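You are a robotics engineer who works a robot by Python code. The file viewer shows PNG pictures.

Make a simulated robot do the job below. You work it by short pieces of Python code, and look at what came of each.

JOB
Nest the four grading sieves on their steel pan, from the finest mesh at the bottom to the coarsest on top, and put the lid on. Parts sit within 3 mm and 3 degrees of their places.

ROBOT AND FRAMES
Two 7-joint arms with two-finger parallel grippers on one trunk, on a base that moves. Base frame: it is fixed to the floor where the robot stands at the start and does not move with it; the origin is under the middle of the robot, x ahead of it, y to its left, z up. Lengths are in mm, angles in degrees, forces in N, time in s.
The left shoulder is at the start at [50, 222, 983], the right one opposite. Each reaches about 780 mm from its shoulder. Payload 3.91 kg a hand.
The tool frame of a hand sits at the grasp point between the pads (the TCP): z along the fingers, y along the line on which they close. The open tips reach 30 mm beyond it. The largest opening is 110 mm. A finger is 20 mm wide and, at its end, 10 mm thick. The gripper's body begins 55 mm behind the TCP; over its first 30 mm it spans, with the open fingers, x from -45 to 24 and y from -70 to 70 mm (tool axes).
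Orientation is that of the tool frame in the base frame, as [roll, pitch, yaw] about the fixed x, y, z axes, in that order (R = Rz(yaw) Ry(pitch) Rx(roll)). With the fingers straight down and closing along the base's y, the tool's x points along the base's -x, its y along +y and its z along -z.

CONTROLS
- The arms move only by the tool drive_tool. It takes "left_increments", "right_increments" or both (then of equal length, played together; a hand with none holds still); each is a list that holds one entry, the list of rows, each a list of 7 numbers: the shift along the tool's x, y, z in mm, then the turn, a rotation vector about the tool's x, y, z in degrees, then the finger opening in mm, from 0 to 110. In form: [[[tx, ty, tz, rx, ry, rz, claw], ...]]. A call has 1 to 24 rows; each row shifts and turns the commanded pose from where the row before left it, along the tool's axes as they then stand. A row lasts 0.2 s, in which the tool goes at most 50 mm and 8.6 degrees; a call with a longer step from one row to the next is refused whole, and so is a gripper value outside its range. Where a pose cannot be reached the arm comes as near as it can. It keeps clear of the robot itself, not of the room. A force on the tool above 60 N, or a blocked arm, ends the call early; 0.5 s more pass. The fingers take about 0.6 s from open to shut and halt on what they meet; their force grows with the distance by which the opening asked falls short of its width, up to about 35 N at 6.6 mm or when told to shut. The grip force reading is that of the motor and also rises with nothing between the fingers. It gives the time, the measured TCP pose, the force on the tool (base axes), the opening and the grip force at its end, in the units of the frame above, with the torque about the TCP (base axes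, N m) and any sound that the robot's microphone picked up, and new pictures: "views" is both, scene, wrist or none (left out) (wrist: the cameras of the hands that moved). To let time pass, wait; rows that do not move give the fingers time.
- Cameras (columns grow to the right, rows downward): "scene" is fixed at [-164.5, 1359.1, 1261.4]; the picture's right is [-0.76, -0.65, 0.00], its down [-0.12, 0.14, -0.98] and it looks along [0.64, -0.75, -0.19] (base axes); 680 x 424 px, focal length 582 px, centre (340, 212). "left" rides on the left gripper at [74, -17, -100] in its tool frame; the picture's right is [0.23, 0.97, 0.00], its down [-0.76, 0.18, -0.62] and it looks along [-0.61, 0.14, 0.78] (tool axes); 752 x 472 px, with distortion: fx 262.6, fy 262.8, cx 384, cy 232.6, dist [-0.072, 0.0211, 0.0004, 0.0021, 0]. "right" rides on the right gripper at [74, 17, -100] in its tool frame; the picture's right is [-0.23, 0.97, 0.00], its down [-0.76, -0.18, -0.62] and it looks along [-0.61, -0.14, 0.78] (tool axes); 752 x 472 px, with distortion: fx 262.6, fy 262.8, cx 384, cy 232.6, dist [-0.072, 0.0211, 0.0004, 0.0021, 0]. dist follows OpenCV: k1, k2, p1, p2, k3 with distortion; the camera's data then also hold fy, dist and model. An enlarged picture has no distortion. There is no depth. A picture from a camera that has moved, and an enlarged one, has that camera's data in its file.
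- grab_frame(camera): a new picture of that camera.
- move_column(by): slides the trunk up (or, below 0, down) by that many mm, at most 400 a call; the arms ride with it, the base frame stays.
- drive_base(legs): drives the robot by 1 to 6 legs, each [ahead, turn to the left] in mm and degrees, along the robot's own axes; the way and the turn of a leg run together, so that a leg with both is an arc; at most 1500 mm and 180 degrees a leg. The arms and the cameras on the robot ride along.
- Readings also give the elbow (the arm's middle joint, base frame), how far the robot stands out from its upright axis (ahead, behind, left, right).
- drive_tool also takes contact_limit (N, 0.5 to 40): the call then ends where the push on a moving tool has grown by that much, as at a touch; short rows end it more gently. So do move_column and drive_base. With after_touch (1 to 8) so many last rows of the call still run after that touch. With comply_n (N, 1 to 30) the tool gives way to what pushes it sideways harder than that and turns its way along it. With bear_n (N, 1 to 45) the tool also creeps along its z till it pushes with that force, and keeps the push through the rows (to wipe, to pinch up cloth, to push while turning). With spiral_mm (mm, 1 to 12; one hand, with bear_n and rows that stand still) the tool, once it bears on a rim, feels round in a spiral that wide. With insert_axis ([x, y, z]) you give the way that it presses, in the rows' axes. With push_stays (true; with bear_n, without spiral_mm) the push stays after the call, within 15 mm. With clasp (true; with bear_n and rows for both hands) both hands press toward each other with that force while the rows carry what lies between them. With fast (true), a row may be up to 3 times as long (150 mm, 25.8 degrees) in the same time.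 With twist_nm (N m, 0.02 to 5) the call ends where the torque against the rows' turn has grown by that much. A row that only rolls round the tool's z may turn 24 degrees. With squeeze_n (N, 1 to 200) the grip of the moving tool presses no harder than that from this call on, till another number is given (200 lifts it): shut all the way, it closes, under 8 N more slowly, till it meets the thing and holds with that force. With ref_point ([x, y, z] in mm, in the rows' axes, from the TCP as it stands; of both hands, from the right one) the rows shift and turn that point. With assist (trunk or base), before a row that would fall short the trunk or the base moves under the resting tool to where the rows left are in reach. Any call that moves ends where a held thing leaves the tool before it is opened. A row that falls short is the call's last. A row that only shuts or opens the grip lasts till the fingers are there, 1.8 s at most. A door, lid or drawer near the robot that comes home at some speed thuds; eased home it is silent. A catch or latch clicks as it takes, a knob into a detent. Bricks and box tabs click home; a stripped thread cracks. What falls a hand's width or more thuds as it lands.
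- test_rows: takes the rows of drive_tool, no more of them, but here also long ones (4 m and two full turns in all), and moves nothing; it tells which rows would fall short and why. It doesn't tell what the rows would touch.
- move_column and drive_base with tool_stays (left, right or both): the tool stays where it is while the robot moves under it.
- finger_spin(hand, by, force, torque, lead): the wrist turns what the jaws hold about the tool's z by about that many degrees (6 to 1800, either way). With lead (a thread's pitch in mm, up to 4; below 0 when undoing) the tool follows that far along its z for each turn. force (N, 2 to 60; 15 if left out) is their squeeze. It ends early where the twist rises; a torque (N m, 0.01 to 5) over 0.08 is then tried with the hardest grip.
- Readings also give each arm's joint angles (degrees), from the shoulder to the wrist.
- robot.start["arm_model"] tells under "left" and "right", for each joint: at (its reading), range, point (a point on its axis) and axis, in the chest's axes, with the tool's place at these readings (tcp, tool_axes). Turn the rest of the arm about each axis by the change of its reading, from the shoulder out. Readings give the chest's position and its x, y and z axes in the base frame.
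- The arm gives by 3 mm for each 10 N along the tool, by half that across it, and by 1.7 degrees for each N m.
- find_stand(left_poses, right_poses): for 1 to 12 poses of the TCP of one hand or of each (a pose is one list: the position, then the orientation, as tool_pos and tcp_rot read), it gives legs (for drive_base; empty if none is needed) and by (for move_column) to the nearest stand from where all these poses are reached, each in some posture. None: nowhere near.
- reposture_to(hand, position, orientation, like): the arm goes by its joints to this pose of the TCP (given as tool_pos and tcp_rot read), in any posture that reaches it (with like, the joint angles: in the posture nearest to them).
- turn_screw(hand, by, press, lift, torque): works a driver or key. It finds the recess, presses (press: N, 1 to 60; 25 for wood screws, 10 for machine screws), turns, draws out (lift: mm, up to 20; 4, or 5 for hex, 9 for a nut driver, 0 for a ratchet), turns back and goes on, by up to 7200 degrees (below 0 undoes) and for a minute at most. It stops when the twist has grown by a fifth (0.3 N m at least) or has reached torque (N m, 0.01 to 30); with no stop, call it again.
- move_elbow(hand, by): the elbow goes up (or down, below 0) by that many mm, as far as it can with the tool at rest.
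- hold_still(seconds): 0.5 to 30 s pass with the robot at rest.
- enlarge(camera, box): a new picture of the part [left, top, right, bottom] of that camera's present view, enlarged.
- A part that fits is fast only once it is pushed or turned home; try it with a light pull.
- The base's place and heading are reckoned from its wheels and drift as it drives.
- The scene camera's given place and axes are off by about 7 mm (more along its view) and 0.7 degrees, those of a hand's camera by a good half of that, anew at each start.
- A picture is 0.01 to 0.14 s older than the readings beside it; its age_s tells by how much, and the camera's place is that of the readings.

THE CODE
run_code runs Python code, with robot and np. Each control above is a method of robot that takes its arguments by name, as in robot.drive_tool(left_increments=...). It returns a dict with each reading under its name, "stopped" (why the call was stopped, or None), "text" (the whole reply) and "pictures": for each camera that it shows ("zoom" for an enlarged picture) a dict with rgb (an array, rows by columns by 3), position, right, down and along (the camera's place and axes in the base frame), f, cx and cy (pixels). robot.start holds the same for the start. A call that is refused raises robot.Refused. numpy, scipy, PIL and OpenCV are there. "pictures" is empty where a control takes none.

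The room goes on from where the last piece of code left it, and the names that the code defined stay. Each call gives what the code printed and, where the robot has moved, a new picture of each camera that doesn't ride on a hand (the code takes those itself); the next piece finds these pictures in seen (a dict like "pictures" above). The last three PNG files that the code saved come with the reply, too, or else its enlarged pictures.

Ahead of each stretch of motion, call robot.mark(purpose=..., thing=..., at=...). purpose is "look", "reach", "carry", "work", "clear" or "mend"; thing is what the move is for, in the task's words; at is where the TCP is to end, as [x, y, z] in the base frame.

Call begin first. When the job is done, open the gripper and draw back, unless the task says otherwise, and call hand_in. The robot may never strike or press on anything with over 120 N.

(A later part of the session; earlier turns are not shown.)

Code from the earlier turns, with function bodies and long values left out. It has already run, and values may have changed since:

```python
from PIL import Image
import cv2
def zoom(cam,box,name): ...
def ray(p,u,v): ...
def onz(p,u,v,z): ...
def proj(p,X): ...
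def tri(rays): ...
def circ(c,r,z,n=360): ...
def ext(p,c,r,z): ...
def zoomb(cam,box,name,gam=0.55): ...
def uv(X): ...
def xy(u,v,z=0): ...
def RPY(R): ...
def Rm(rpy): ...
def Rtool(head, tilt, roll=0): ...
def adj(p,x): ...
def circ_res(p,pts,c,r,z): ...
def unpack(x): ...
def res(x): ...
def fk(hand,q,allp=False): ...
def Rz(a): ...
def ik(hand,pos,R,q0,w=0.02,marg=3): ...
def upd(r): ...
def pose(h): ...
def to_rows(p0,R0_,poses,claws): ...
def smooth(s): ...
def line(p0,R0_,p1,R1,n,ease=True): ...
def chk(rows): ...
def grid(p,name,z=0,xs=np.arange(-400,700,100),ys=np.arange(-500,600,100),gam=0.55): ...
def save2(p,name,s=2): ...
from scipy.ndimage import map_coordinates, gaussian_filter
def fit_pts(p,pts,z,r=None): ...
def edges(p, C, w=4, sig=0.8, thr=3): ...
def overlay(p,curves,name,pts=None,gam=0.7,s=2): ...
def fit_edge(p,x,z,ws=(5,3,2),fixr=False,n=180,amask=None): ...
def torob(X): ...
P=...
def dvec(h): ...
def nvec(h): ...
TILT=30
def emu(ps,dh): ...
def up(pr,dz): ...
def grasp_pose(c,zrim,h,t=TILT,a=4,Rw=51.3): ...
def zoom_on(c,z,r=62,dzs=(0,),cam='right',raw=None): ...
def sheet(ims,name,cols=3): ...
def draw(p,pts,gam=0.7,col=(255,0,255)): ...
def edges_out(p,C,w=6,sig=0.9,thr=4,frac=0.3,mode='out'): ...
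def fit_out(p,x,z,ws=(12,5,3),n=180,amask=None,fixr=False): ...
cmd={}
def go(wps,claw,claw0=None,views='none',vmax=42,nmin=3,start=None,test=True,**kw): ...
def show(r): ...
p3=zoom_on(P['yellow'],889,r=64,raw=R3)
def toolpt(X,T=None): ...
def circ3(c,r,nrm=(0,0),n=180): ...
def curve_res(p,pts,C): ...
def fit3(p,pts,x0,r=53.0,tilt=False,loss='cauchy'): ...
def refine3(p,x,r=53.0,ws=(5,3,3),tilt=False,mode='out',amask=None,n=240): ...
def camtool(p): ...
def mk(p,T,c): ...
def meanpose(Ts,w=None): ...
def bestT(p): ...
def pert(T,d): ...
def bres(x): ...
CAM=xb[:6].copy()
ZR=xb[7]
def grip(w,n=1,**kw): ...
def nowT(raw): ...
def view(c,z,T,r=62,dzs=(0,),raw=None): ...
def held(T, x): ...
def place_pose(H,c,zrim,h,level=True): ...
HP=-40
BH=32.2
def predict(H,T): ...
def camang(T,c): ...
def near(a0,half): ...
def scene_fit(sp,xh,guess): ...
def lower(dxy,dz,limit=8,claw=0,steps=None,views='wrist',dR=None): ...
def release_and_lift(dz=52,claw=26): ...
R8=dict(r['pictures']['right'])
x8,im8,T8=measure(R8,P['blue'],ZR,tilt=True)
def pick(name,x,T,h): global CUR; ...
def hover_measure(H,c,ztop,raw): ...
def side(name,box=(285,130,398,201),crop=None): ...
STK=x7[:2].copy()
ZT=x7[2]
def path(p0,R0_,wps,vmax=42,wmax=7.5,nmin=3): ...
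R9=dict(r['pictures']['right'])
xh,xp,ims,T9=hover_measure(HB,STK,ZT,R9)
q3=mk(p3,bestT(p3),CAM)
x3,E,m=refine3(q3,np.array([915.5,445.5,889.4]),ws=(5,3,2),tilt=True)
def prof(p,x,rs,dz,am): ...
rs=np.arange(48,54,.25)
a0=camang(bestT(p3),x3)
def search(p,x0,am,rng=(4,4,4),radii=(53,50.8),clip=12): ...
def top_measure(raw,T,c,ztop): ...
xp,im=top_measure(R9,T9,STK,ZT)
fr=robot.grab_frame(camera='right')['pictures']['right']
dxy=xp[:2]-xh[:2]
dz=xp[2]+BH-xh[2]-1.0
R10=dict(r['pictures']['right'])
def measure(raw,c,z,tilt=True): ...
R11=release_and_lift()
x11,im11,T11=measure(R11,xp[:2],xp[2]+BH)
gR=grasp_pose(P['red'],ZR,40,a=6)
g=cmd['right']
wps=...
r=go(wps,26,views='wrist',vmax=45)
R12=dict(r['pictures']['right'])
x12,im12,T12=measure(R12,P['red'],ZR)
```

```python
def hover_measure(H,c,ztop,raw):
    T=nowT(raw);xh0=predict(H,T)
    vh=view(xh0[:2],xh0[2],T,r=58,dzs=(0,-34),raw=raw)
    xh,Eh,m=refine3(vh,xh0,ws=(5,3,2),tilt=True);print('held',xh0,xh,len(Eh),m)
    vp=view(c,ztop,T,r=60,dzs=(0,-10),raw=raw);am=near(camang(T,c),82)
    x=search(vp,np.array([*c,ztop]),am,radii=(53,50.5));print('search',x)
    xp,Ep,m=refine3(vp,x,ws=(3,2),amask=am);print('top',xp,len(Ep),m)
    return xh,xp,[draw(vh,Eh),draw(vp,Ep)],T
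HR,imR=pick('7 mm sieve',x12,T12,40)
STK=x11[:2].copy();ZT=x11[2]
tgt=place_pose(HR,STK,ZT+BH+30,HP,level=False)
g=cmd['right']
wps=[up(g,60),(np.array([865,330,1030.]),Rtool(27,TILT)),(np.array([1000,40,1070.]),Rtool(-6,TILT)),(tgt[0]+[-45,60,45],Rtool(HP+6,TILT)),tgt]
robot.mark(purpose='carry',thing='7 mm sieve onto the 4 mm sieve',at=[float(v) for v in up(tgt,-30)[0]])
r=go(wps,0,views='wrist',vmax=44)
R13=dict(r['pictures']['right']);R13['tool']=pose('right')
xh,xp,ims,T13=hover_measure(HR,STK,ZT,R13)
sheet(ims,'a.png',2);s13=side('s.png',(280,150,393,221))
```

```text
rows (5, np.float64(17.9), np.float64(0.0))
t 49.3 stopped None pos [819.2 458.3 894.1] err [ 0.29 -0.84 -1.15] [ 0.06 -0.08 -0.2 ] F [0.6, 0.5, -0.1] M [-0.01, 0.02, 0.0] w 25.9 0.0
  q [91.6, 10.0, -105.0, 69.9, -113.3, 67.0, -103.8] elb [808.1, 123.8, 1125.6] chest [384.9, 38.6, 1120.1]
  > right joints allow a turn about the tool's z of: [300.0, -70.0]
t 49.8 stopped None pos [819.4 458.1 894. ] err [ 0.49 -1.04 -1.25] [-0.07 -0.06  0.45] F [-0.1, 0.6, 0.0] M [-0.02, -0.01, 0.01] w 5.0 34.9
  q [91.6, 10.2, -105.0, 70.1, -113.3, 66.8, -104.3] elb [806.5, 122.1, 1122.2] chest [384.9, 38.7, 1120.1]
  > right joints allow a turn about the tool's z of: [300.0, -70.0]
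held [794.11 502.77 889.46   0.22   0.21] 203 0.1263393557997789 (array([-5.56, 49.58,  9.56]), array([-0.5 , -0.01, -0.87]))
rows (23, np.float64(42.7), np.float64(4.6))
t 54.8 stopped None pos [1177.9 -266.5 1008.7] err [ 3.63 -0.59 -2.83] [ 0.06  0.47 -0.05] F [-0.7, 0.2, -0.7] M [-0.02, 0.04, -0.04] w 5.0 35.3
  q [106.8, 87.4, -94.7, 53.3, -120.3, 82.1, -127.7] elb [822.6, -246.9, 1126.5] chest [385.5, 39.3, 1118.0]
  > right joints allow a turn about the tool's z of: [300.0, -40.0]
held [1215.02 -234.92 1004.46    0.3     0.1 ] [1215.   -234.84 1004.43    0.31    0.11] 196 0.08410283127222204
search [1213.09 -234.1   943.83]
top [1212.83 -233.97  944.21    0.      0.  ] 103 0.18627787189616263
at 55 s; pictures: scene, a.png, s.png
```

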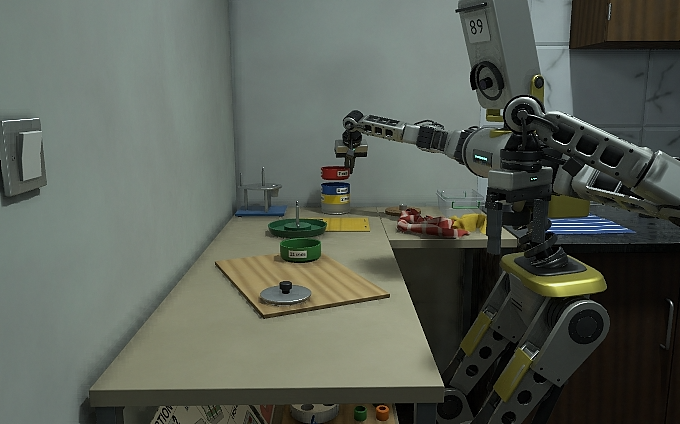

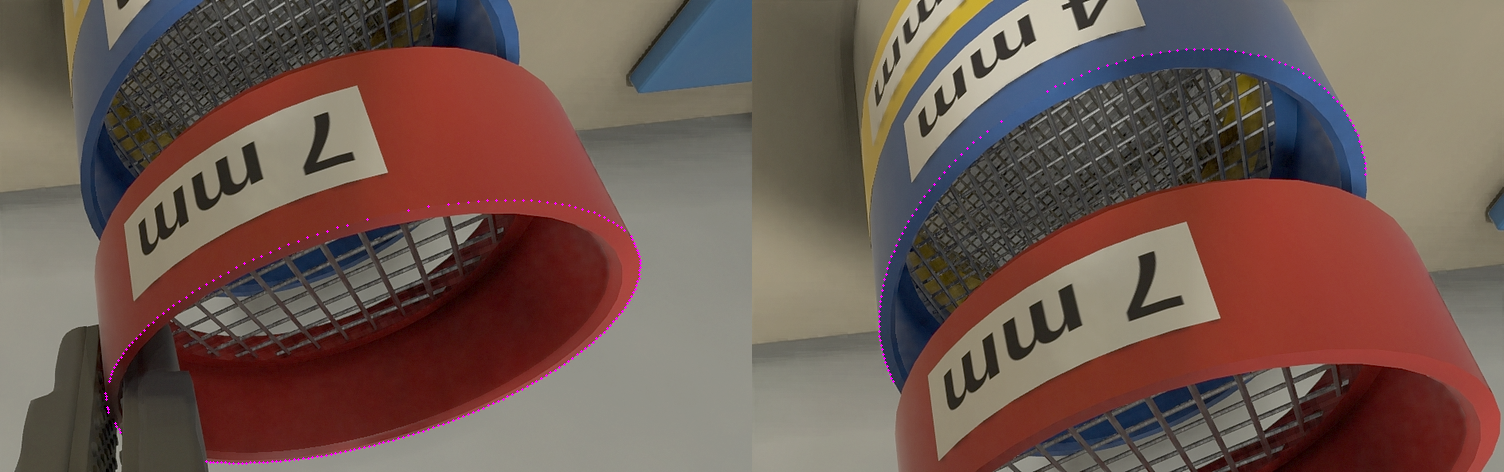

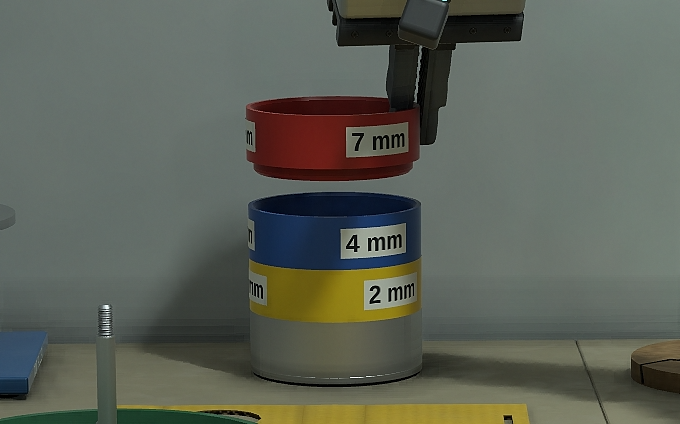

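```python
dxy=xp[:2]-xh[:2]+[0.5,-0.7];dz=xp[2]+BH-xh[2]-2.0;print(dxy,dz)
r=lower(dxy,dz)
R14=dict(r['pictures']['right']);R14['tool']=pose('right');Image.fromarray(R14['rgb']).save('a.png')
s14=side('s.png',(280,150,393,221))
```

```text
[-1.66  0.17] -30.023659786540748
t 57.1 stopped None pos [1174.5 -265.   980.1] err [ 1.89  0.73 -1.41] [-0.2   0.17  0.05] F [-0.4, -0.7, 4.2] M [-0.11, -0.03, 0.03] w 5.0 34.8
  q [102.7, 88.8, -96.8, 55.5, -117.7, 77.7, -124.3] elb [820.6, -255.7, 1124.4] chest [384.3, 39.3, 1118.1]
  > right joints allow a turn about the tool's z of: [290.0, -40.0]
at 57 s; pictures: scene, a.png, s.png
```

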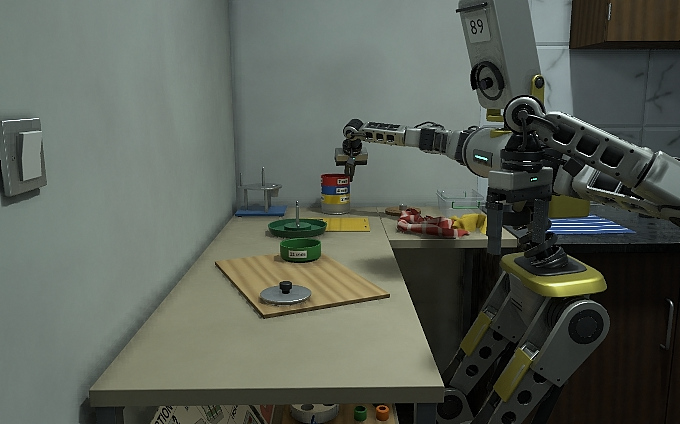

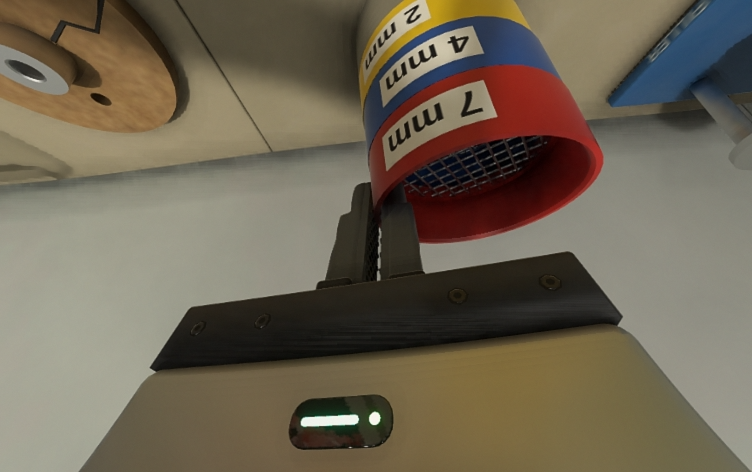

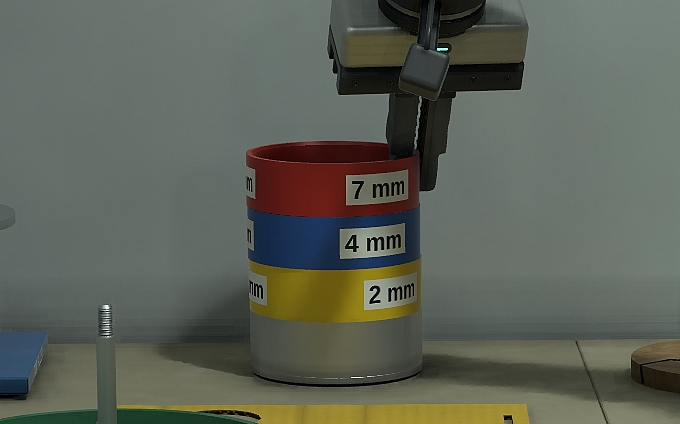

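```python
R15=release_and_lift()
x15,im15,T15=measure(R15,xp[:2],xp[2]+BH)
gG=grasp_pose(P['green'],ZR,20,a=6)
robot.mark(purpose='reach',thing='11 mm sieve',at=[float(v) for v in gG[0]])
g=cmd['right']
wps=[(g[0]+[-55,65,12],Rtool(HP+8,TILT)),(np.array([975,50,1030.]),Rtool(-5,TILT)),(up(gG,60)[0]+[20,-55,35],Rtool(15,TILT)),up(gG,60)]
r=go(wps,26,views='wrist',vmax=45)
R16=dict(r['pictures']['right']);R16['tool']=pose('right')
x16,im16,T16=measure(R16,P['green'],ZR)
sheet([im15,im16],'a.png',2)
```

```text
t 59.0 stopped None pos [1174.7 -265.4 1031.1] err [ 2.09  0.33 -2.41] [0.06 0.21 0.05] F [-0.1, -0.5, -0.9] M [0.0, 0.01, 0.0] w 25.8 0.1
  q [107.7, 86.9, -90.5, 53.3, -123.1, 85.6, -129.3] elb [822.7, -247.0, 1128.1] chest [384.7, 39.2, 1118.1]
  > right joints allow a turn about the tool's z of: [300.0, -40.0]
rim [1213.72 -233.39  976.25   -0.04   -0.06] 214 0.09
rows (16, np.float64(44.3), np.float64(4.6))
t 62.6 stopped None pos [867.5 272.2 952.5] err [ 1.16  0.48 -2.88] [-0.15  0.16 -0.35] F [0.2, -0.2, -0.4] M [0.04, -0.02, 0.02] w 25.8 0.0
  q [95.8, 43.0, -97.0, 110.0, -116.8, 88.5, -84.0] elb [878.6, -34.3, 1136.5] chest [384.7, 39.1, 1118.1]
  > right joints allow a turn about the tool's z of: [280.0, -90.0]
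rim [858.16 322.82 889.78  -0.01  -0.03] 238 0.1
at 63 s; pictures: scene, a.png
```

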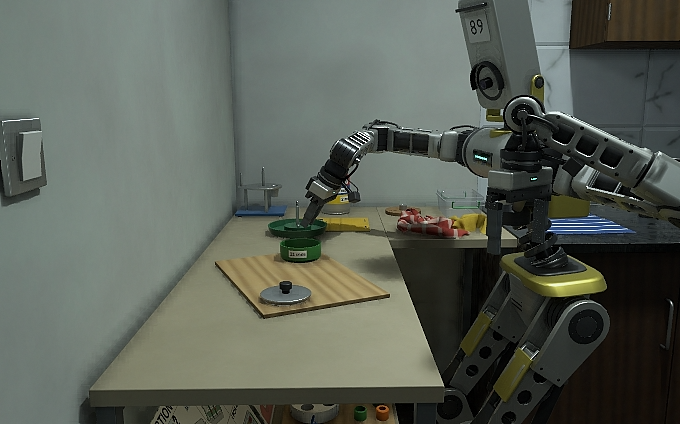

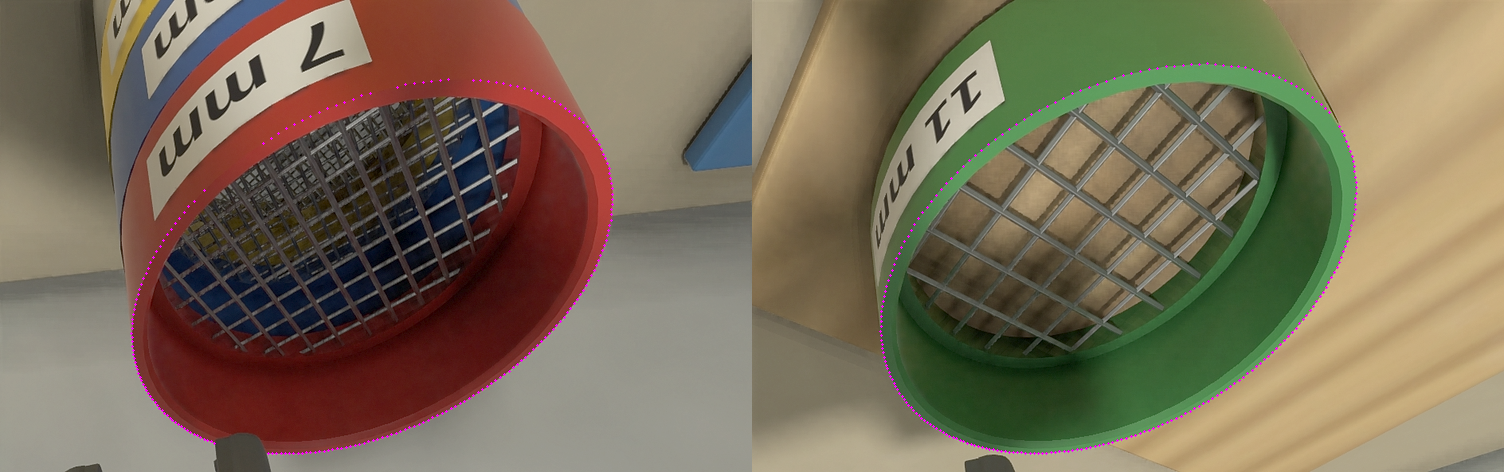

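```python
HG,imG=pick('11 mm sieve',x16,T16,20)
STK=x15[:2].copy();ZT=x15[2]
tgt=place_pose(HG,STK,ZT+BH+31,HP,level=False)
g=cmd['right']
wps=[up(g,60),(np.array([905,180,1040.]),Rtool(10,TILT)),(np.array([1010,-20,1090.]),Rtool(-14,TILT)),(tgt[0]+[-45,60,40],Rtool(HP+6,TILT)),tgt]
robot.mark(purpose='carry',thing='11 mm sieve onto the 7 mm sieve',at=[float(v) for v in up(tgt,-31)[0]])
r=go(wps,0,views='wrist',vmax=44)
R17=dict(r['pictures']['right']);R17['tool']=pose('right')
xh,xp,ims,T17=hover_measure(HG,STK,ZT,R17)
sheet(ims,'a.png',2);s17=side('s.png',(275,140,398,217))
```

```text
rows (5, np.float64(17.0), np.float64(0.1))
t 63.9 stopped None pos [867.1 272.3 895.4] err [ 0.48 -0.28 -0.38] [-0.07  0.19  0.2 ] F [-0.2, 0.0, -0.3] M [0.01, -0.02, -0.02] w 25.8 0.0
  q [89.6, 42.3, -100.4, 108.7, -123.7, 83.4, -81.4] elb [878.1, -25.3, 1114.6] chest [384.8, 39.2, 1118.1]
  > right joints allow a turn about the tool's z of: [290.0, -100.0]
t 64.5 stopped None pos [866.7 272.2 895.5] err [ 0.08 -0.38 -0.28] [ 0.07 -0.19  0.2 ] F [-0.7, -0.9, 0.8] M [-0.03, -0.02, 0.01] w 5.1 34.8
  q [89.5, 42.3, -100.6, 109.2, -124.4, 83.4, -80.9] elb [880.1, -27.2, 1111.1] chest [384.7, 39.2, 1118.1]
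  > right joints allow a turn about the tool's z of: [290.0, -100.0]
held [858.48 322.31 889.34   0.18   0.26] 209 0.10953746689106017 (array([-4.81, 49.8 , 10.51]), array([-0.51, -0.  , -0.86]))
rows (19, np.float64(42.3), np.float64(4.5))
t 69.4 stopped None pos [1178.  -263.5 1044.2] err [ 3.51  1.99 -1.95] [0.13 0.02 0.35] F [-0.7, -0.8, -1.2] M [0.01, 0.03, -0.03] w 5.0 34.6
  q [101.4, 85.1, -80.6, 51.0, -125.6, 87.1, -131.4] elb [828.1, -239.6, 1131.2] chest [386.4, 40.3, 1117.8]
  > right joints allow a turn about the tool's z of: [300.0, -40.0]
held [1216.12 -232.05 1038.81    0.47    0.14] [1216.23 -232.03 1038.77    0.45    0.1 ] 191 0.08666838263394751
search [1212.52 -234.19  976.25]
top [1212.61 -234.22  976.1     0.      0.  ] 106 0.1808799994544437
at 69 s; pictures: scene, a.png, s.png
```

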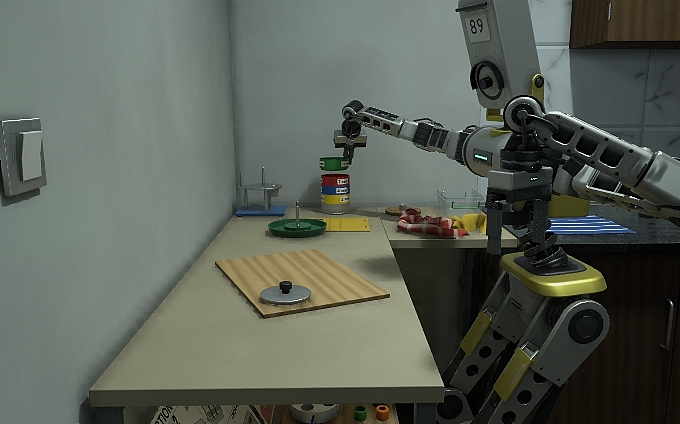

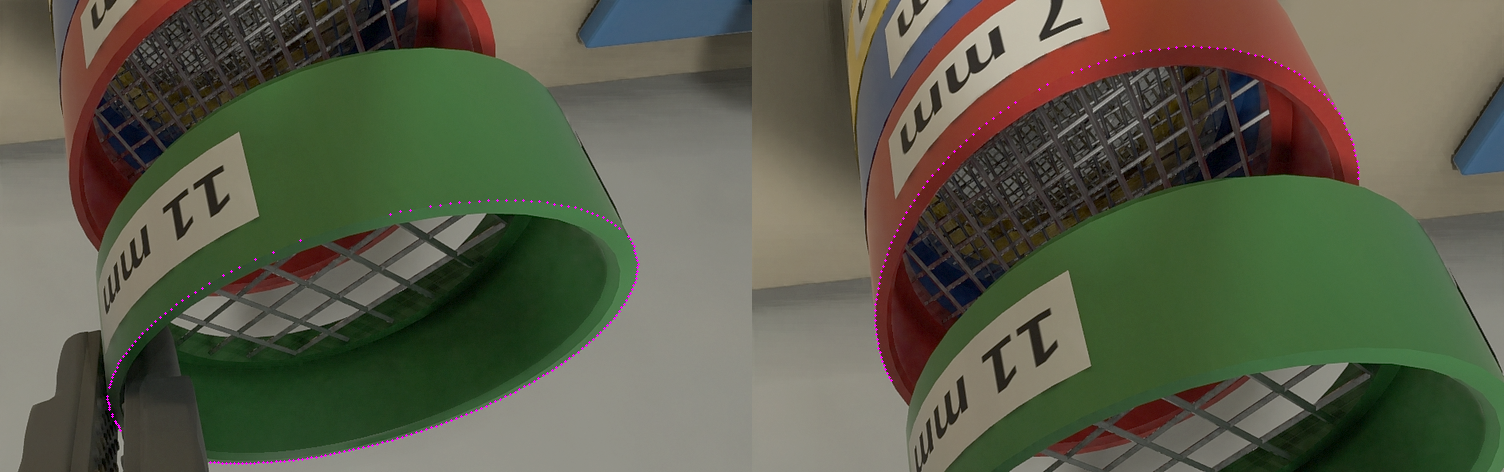

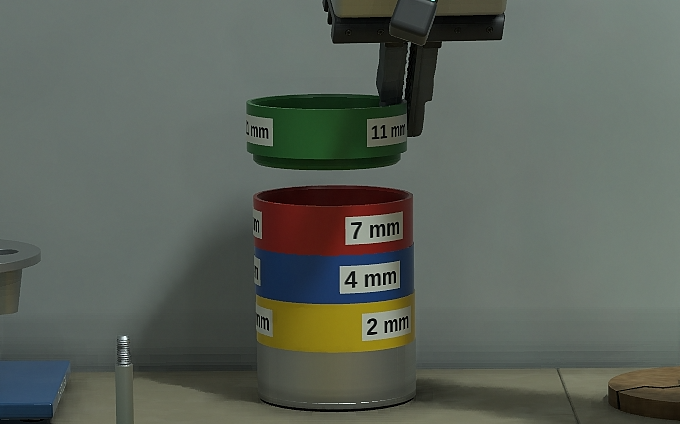

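```python
dxy=np.array([-3.3,-2.9]);dz=xp[2]+BH-xh[2]-1.6;print(dxy,dz)
r=lower(dxy,dz,dR=np.array([-0.3,-0.05,0]))
R18=dict(r['pictures']['right']);R18['tool']=pose('right');Image.fromarray(R18['rgb']).save('a.png')
s18=side('s.png',(275,140,398,217))
zl=zoom('scene',[250,268,325,315],'lid.png')
```

```text
[-3.3 -2.9] -32.071834744641
t 71.8 stopped None pos [1175.3 -265.5 1014.2] err [4.11 2.89 0.13] [ 0.3  -0.08  0.35] F [0.3, 0.2, 1.5] M [-0.11, -0.08, -0.03] w 5.0 34.7
  q [96.7, 88.2, -83.0, 54.8, -121.6, 82.7, -127.6] elb [824.2, -251.3, 1124.1] chest [386.1, 40.3, 1117.8]
  > right joints allow a turn about the tool's z of: [300.0, -40.0]
lid.png {'position': array([-164.5, 1359.1, 1261.4]), 'right': array([-0.76, -0.65,  0.  ]), 'down': array([-0.12,  0.14, -0.98]), 'along': array([ 0.64, -0.75, -0.19]), 'f': 5254.6, 'cx': 813.6, 'cy': -505.2, 'age_s': 0.055} (424, 680, 3)
at 72 s; pictures: scene, a.png, s.png, lid.png
```

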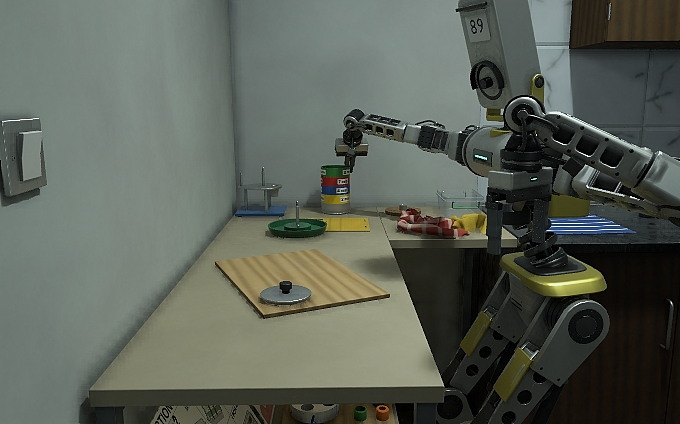

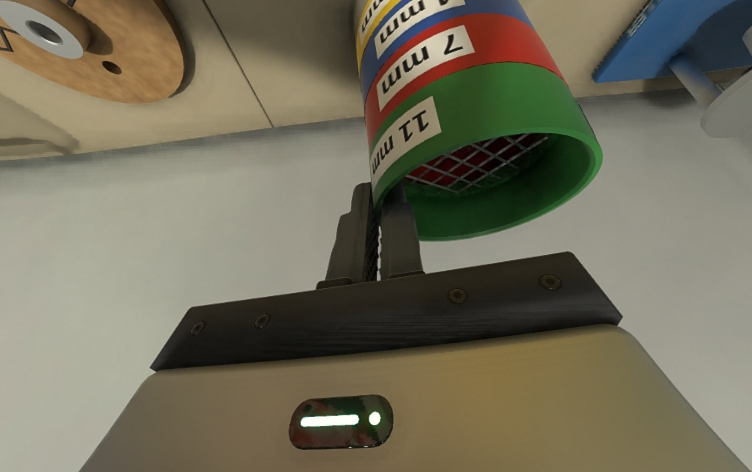

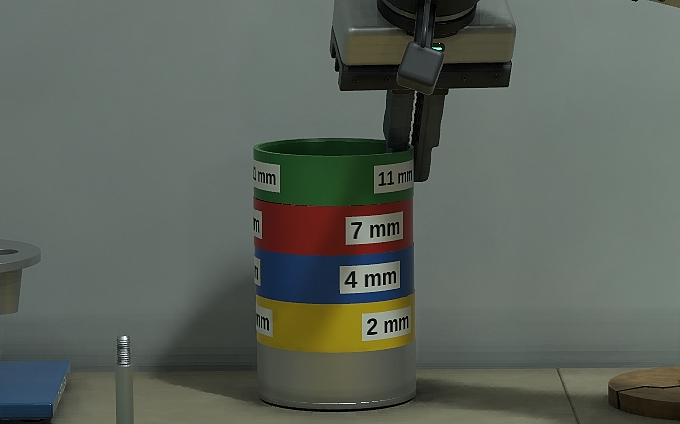

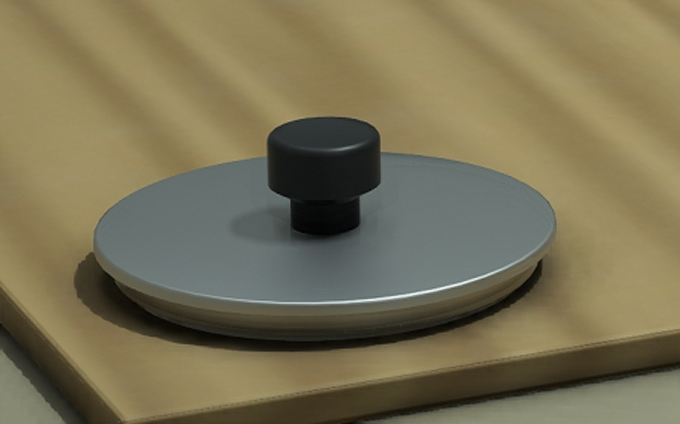

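```python
cmd['right']=meanpose([camtool(R18),R18['tool']])
R19=release_and_lift()
x19,im19,T19=measure(R19,xp[:2],xp[2]+BH)
def lid_grasp(c,ztop,h): return np.array([c[0],c[1],ztop+35.])-11*dvec(h),Rtool(h,TILT)
HL=65
gL=lid_grasp(P['lid'],859,HL)
robot.mark(purpose='reach',thing='lid',at=[float(v) for v in gL[0]])
g=cmd['right']
wps=[(g[0]+[-55,65,8],Rtool(HP+8,TILT)),(np.array([900,170,1040.]),Rtool(15,TILT)),(up(gL,45)[0]+[35,-65,28],Rtool(HL-8,TILT)),up(gL,45)]
r=go(wps,48,claw0=26,views='wrist',vmax=46)
R20=dict(r['pictures']['right']);R20['tool']=pose('right')
T20=nowT(R20);v20=view(P['lid'],859,T20,r=63,raw=R20)
x=search(v20,np.array([*P['lid'],859]),lambda a:a>=0,radii=(53,))
x20,E,m=refine3(v20,x,ws=(4,3,2),tilt=True);print('lid',x20,len(E),m)
im=draw(v20,E)
for q in proj(v20,circ3(x20[:3]+[0,0,22],13,n=40))-.5: cv2.circle(im,(int(round(q[0])),int(round(q[1]))),1,(0,255,255),-1)
sheet([im19,im],'a.png',2);save2(R20,'b.png',1)
```

```text
t 73.4 stopped None pos [1174.1 -266.  1066. ] err [-1.13 -0.2  -0.34] [ 0.05 -0.01  0.12] F [0.2, -0.4, -0.5] M [0.0, 0.0, 0.01] w 25.9 0.1
  q [102.9, 84.5, -76.9, 50.6, -128.9, 90.3, -133.6] elb [829.3, -237.7, 1135.5] chest [386.3, 40.2, 1117.8]
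  > right joints allow a turn about the tool's z of: [300.0, -40.0]
rim [1213.2  -233.86 1008.12   -0.05   -0.05] 205 0.1
rows (23, np.float64(45.9), np.float64(5.1))
t 78.6 stopped None pos [663.1 554.  936.9] err [-2.41  0.03 -2.1 ] [-0.4   0.09 -0.15] F [0.1, 0.2, -0.9] M [0.0, 0.01, 0.01] w 47.8 0.0
  q [87.7, -12.5, -89.5, 52.1, -115.1, 69.9, -128.5] elb [709.4, 194.0, 1105.6] chest [386.3, 39.0, 1117.5]
  > right joints allow a turn about the tool's z of: [320.0, -40.0]
lid [671.82 563.11 859.88   0.01  -0.2 ] 227 0.2308119174847313
at 79 s; pictures: scene, a.png, b.png
```

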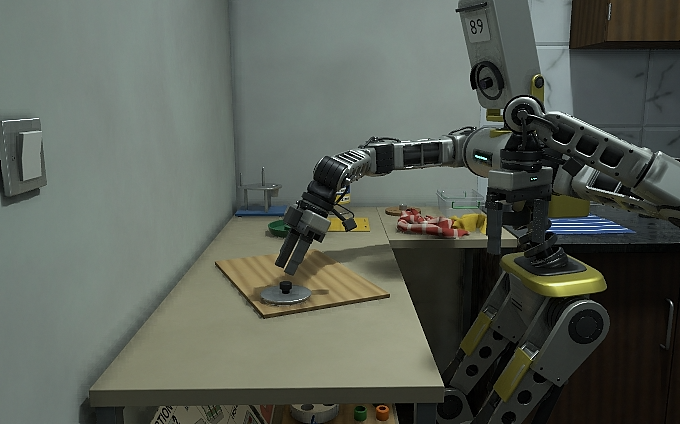

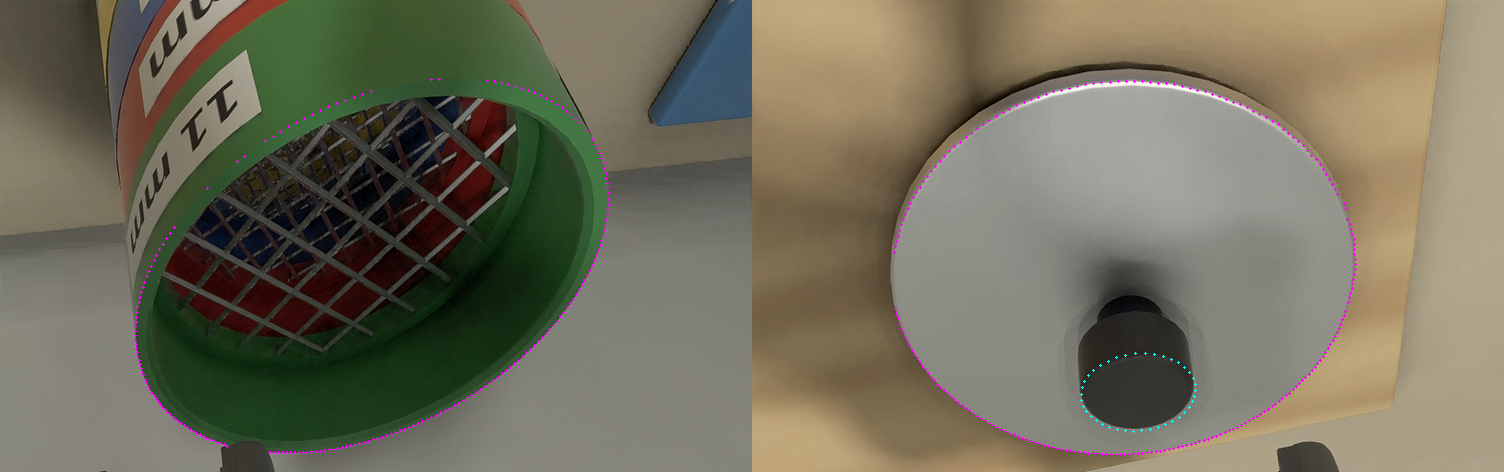

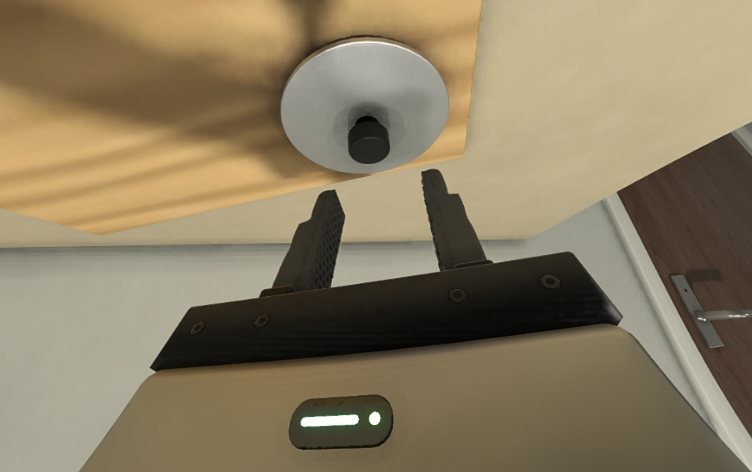

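```python
CUR='lid';cmd['right']=T20
gL=lid_grasp(x20[:2],x20[2],HL)
robot.mark(purpose='reach',thing='lid',at=[float(v) for v in gL[0]])
go([gL],48,vmax=16)
r=grip(0,views='wrist');R21=dict(r['pictures']['right']);R21['tool']=pose('right')
T21=nowT(R21);v21=view(x20[:2],x20[2],T21,r=60,raw=R21)
x=search(v21,x20[:3].copy(),lambda a:a>=0,radii=(53,),rng=(2.4,2.4,2))
x21,E,m=refine3(v21,x,ws=(4,3,2),tilt=True);print('lid',x21,len(E),m)
HLID=held(T21,x21);print(HLID)
Image.fromarray(cv2.resize(draw(v21,E),None,fx=2,fy=2,interpolation=cv2.INTER_CUBIC)).save('a.png')
zl=zoom('scene',[245,255,335,315],'lid.png')
```

```text
rows (5, np.float64(12.7), np.float64(0.1))
t 80.0 stopped None pos [668.8 551.3 894.3] err [ 1.63 -1.84 -0.58] [0.04 0.08 0.15] F [0.9, 0.3, -0.5] M [0.02, -0.02, 0.0] w 47.8 0.1
  q [83.5, -12.0, -92.5, 51.6, -117.7, 65.3, -127.5] elb [716.2, 190.7, 1086.2] chest [386.3, 39.1, 1117.5]
  > right joints allow a turn about the tool's z of: [320.0, -40.0]
t 81.2 stopped None pos [668.8 551.3 894.4] err [ 1.63 -1.84 -0.48] [0.07 0.16 0.2 ] F [1.2, -1.1, 0.0] M [0.03, 0.03, 0.02] w 24.8 34.6
  q [83.5, -12.0, -92.5, 51.6, -117.7, 65.3, -127.5] elb [716.2, 190.7, 1086.2] chest [386.3, 39.1, 1117.5]
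  > right joints allow a turn about the tool's z of: [320.0, -40.0]
lid [672.13 561.05 860.14   0.23  -0.05] 154 0.2686574004579658
(array([ 8.81, -0.45, 35.01]), array([-0.5 ,  0.  , -0.87]))
lid.png {'position': array([-164.5, 1359.1, 1261.4]), 'right': array([-0.76, -0.65,  0.  ]), 'down': array([-0.12,  0.14, -0.98]), 'along': array([ 0.64, -0.75, -0.19]), 'f': 4116.1, 'cx': 693.3, 'cy': -303.9, 'age_s': 0.076} (424, 680, 3)
at 81 s; pictures: scene, a.png, lid.png
```

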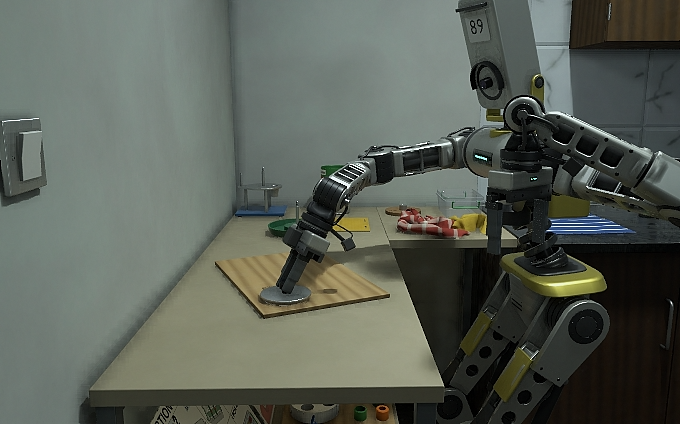

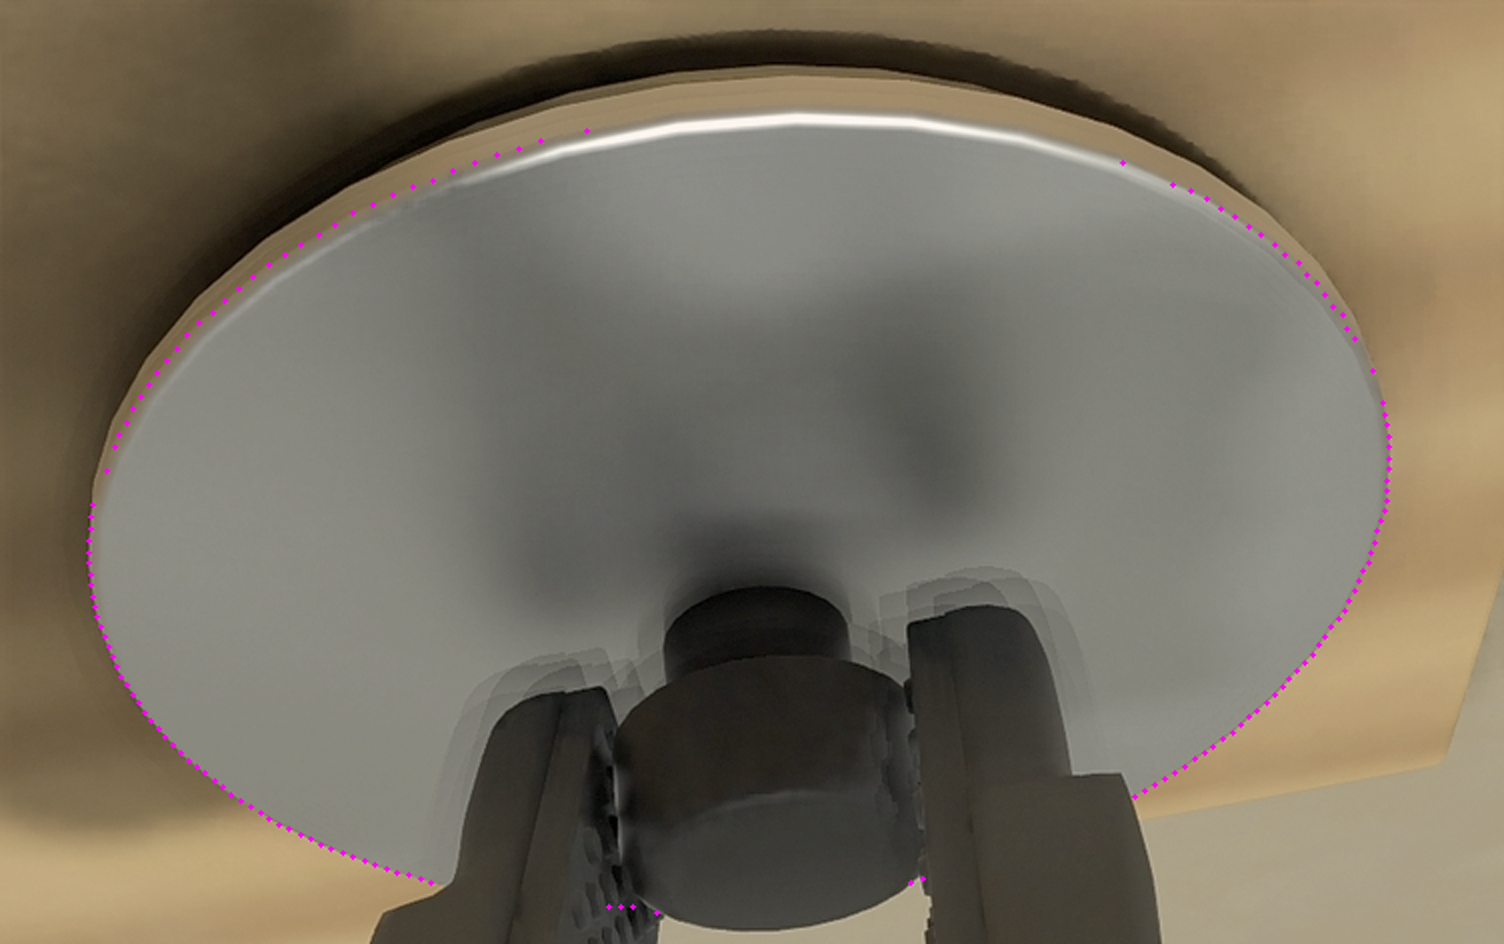

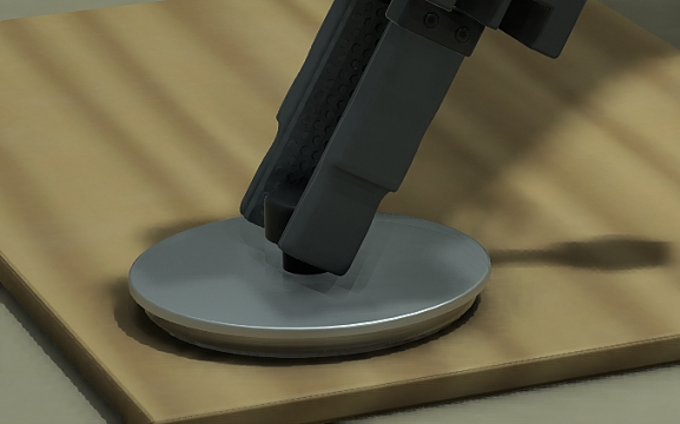

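```python
STK=x19[:2].copy();ZT=x19[2];LH=3.0;HPL=-28
tgt=place_pose(HLID,STK,ZT+LH+30,HPL,level=False);print(tgt[0])
g=cmd['right']
wps=[(g[0]+[2,-4,42],g[1]),(np.array([745,420,1010.]),Rtool(50,TILT)),(np.array([950,110,1090.]),Rtool(10,TILT)),(tgt[0]+[-60,75,20],Rtool(HPL+7,TILT)),tgt]
out=path(*g,wps,vmax=48);print(len(out));print(np.array([o[0] for o in out])[[0,1,2,3,-7,-6,-5,-4,-3,-2,-1]])
robot.mark(purpose='carry',thing='lid onto the 11 mm sieve',at=[float(v) for v in up(tgt,-30)[0]])
r=go(wps,0,views='wrist',vmax=48)
R22=dict(r['pictures']['right']);R22['tool']=pose('right')
xh,xp,ims,T22=hover_measure(HLID,STK,ZT,R22)
sheet(ims,'a.png',2);s22=side('s.png',(280,140,393,211))
```

```text
[1204.69 -228.82 1075.85]
23
[[ 667.58  552.31  913.95]
 [ 672.53  543.    949.96]
 [ 692.27  508.64  975.89]
 [ 714.94  469.98  992.29]
 [1054.18  -34.46 1094.5 ]
 [1082.76  -72.7  1095.2 ]
 [1111.59 -110.74 1095.66]
 [1140.66 -148.61 1095.85]
 [1169.9  -185.83 1090.73]
 [1193.07 -214.55 1080.93]
 [1204.69 -228.82 1075.85]]
rows (23, np.float64(47.7), np.float64(5.0))
t 86.3 stopped None pos [1209.3 -228.4 1072.4] err [ 4.61  0.42 -3.45] [ 0.08 -0.04  0.35] F [0.1, -0.3, -0.7] M [-0.02, -0.02, 0.0] w 24.8 35.3
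  q [101.3, 76.2, -72.0, 39.5, -128.2, 85.1, -147.1] elb [852.6, -203.4, 1143.6] chest [385.1, 39.2, 1121.9]
  > right joints allow a turn about the tool's z of: [320.0, -20.0]
held [1215.59 -233.44 1039.14   -0.08   -0.17] [1215.71 -233.46 1039.31    0.07    0.12] 154 0.25274057030533115
search [1213.2  -233.46 1008.52]
top [1213.04 -233.41 1008.63    0.      0.  ] 110 0.1838946951480925
at 86 s; pictures: scene, a.png, s.png
```

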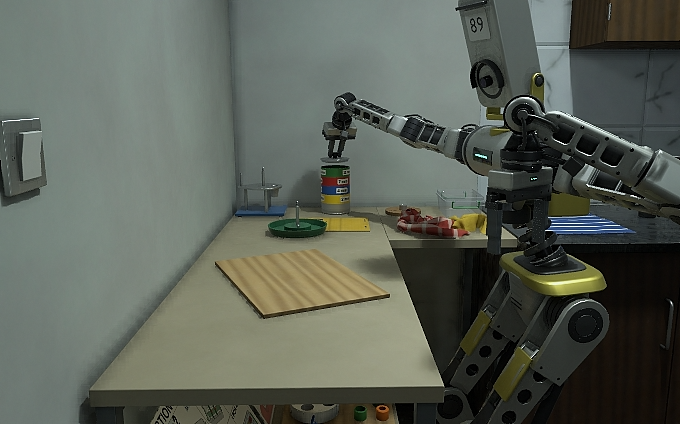

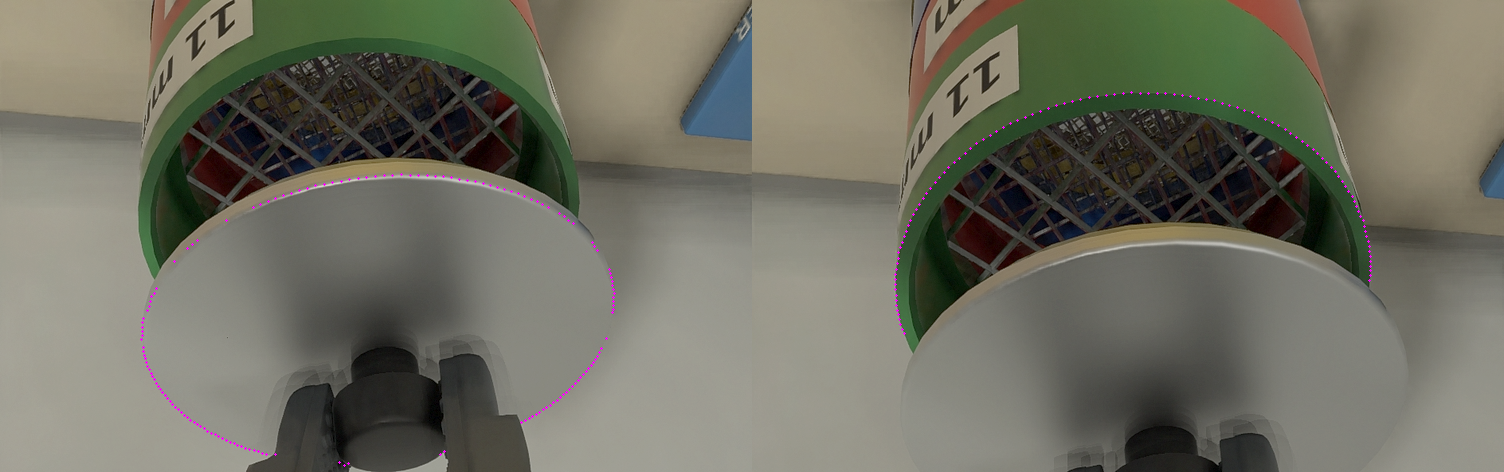

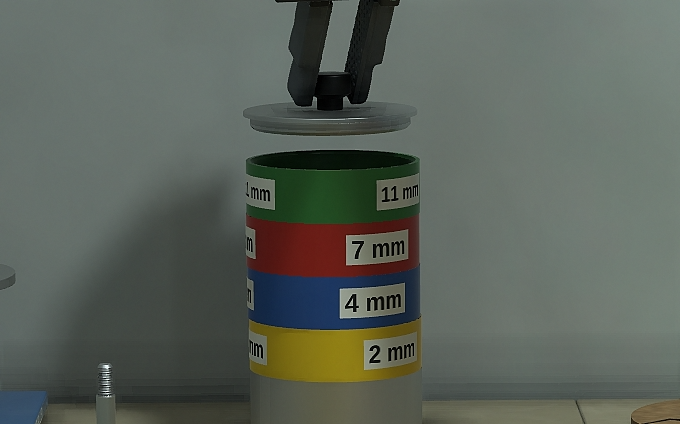

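```python
dxy=xp[:2]-xh[:2]+[0.1,-0.5];dz=xp[2]+LH-xh[2]-2.4;print(dxy,dz)
r=lower(dxy,dz,limit=10)
R23=dict(r['pictures']['right']);R23['tool']=pose('right');Image.fromarray(R23['rgb']).save('a.png')
s23=side('s.png',(280,140,393,211))
T23=meanpose([camtool(R23),R23['tool']]);print(predict(HLID,T23))
```

```text
[-2.56 -0.45] -30.081159672687612
t 88.6 stopped None pos [1204.6 -229.  1043.1] err [ 2.47  0.28 -2.67] [ 0.15 -0.08  0.2 ] F [0.6, -1.1, 3.8] M [0.06, -0.04, -0.01] w 24.8 34.6
  q [95.0, 79.9, -73.0, 45.1, -123.5, 81.9, -142.8] elb [841.8, -217.4, 1133.4] chest [385.2, 39.9, 1120.7]
  > right joints allow a turn about the tool's z of: [310.0, -30.0]
[1213.47 -233.72 1009.42   -0.     -0.32]
at 89 s; pictures: scene, a.png, s.png
```

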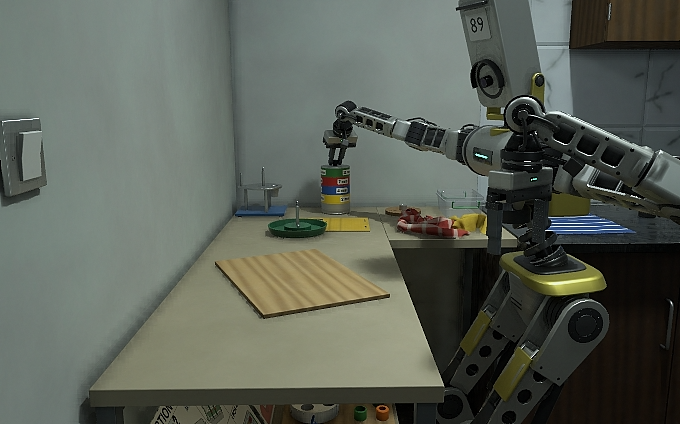

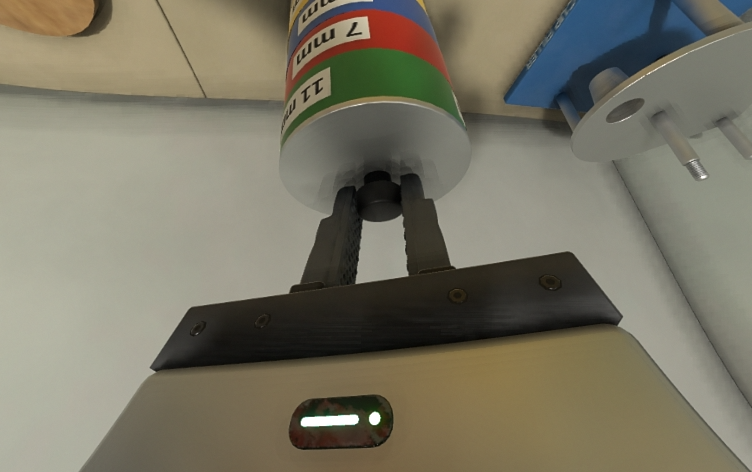

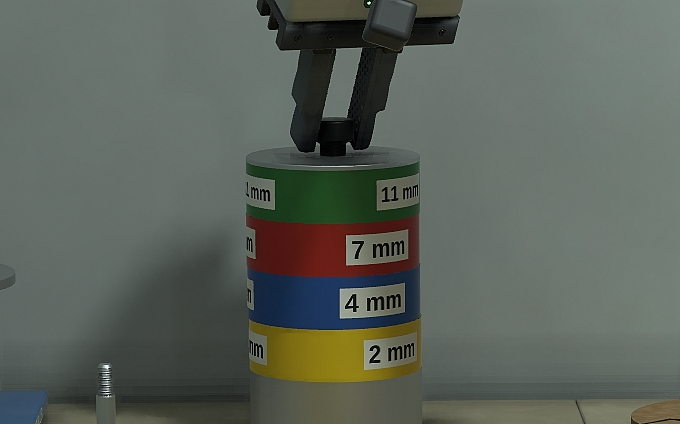

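```python
g=cmd['right'];end=(g[0]+[-135,72,70],g[1])
robot.mark(purpose='clear',thing='lid',at=[float(v) for v in end[0]])
out=[g]+path(*g,[(g[0]+[-14,8,36],g[1]),end],vmax=36)
cl=[54,54,60]+list(np.linspace(75,110,len(out)-3))
rows=to_rows(*g,out,cl);print(chk(rows),robot.test_rows(right_increments=[rows])['text'])
r=upd(robot.drive_tool(right_increments=[rows],views='wrist'));cmd['right']=end;show(r)
R24=dict(r['pictures']['right']);R24['tool']=pose('right');save2(R24,'a.png')
s24=side('s.png',(280,148,393,219))
Image.fromarray(cv2.resize(s24['rgb'][40:410,210:460],None,fx=3,fy=3,interpolation=cv2.INTER_CUBIC)).save('s.png')
T24=meanpose([camtool(R24),R24['tool']])
v24=view(xp[:2],1011,T24,r=66,dzs=(25,0,-170),raw=R24);Image.fromarray(v24['rgb']).save('b.png')
```

```text
(8, np.float64(33.9), np.float64(0.0)) every row is in reach
t 91.3 stopped None pos [1069.7 -157.2 1112.6] err [ 2.57  0.08 -3.17] [-0.05 -0.09  0.4 ] F [0.7, 0.5, 0.9] M [0.01, -0.01, 0.0] w 109.7 0.1
  q [98.4, 94.1, -67.5, 92.7, -119.7, 109.0, -119.4] elb [799.3, -275.7, 1127.7] chest [385.6, 39.9, 1120.7]
  > right joints allow a turn about the tool's z of: [290.0, -50.0]
at 91 s; pictures: scene, a.png, s.png, b.png
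```

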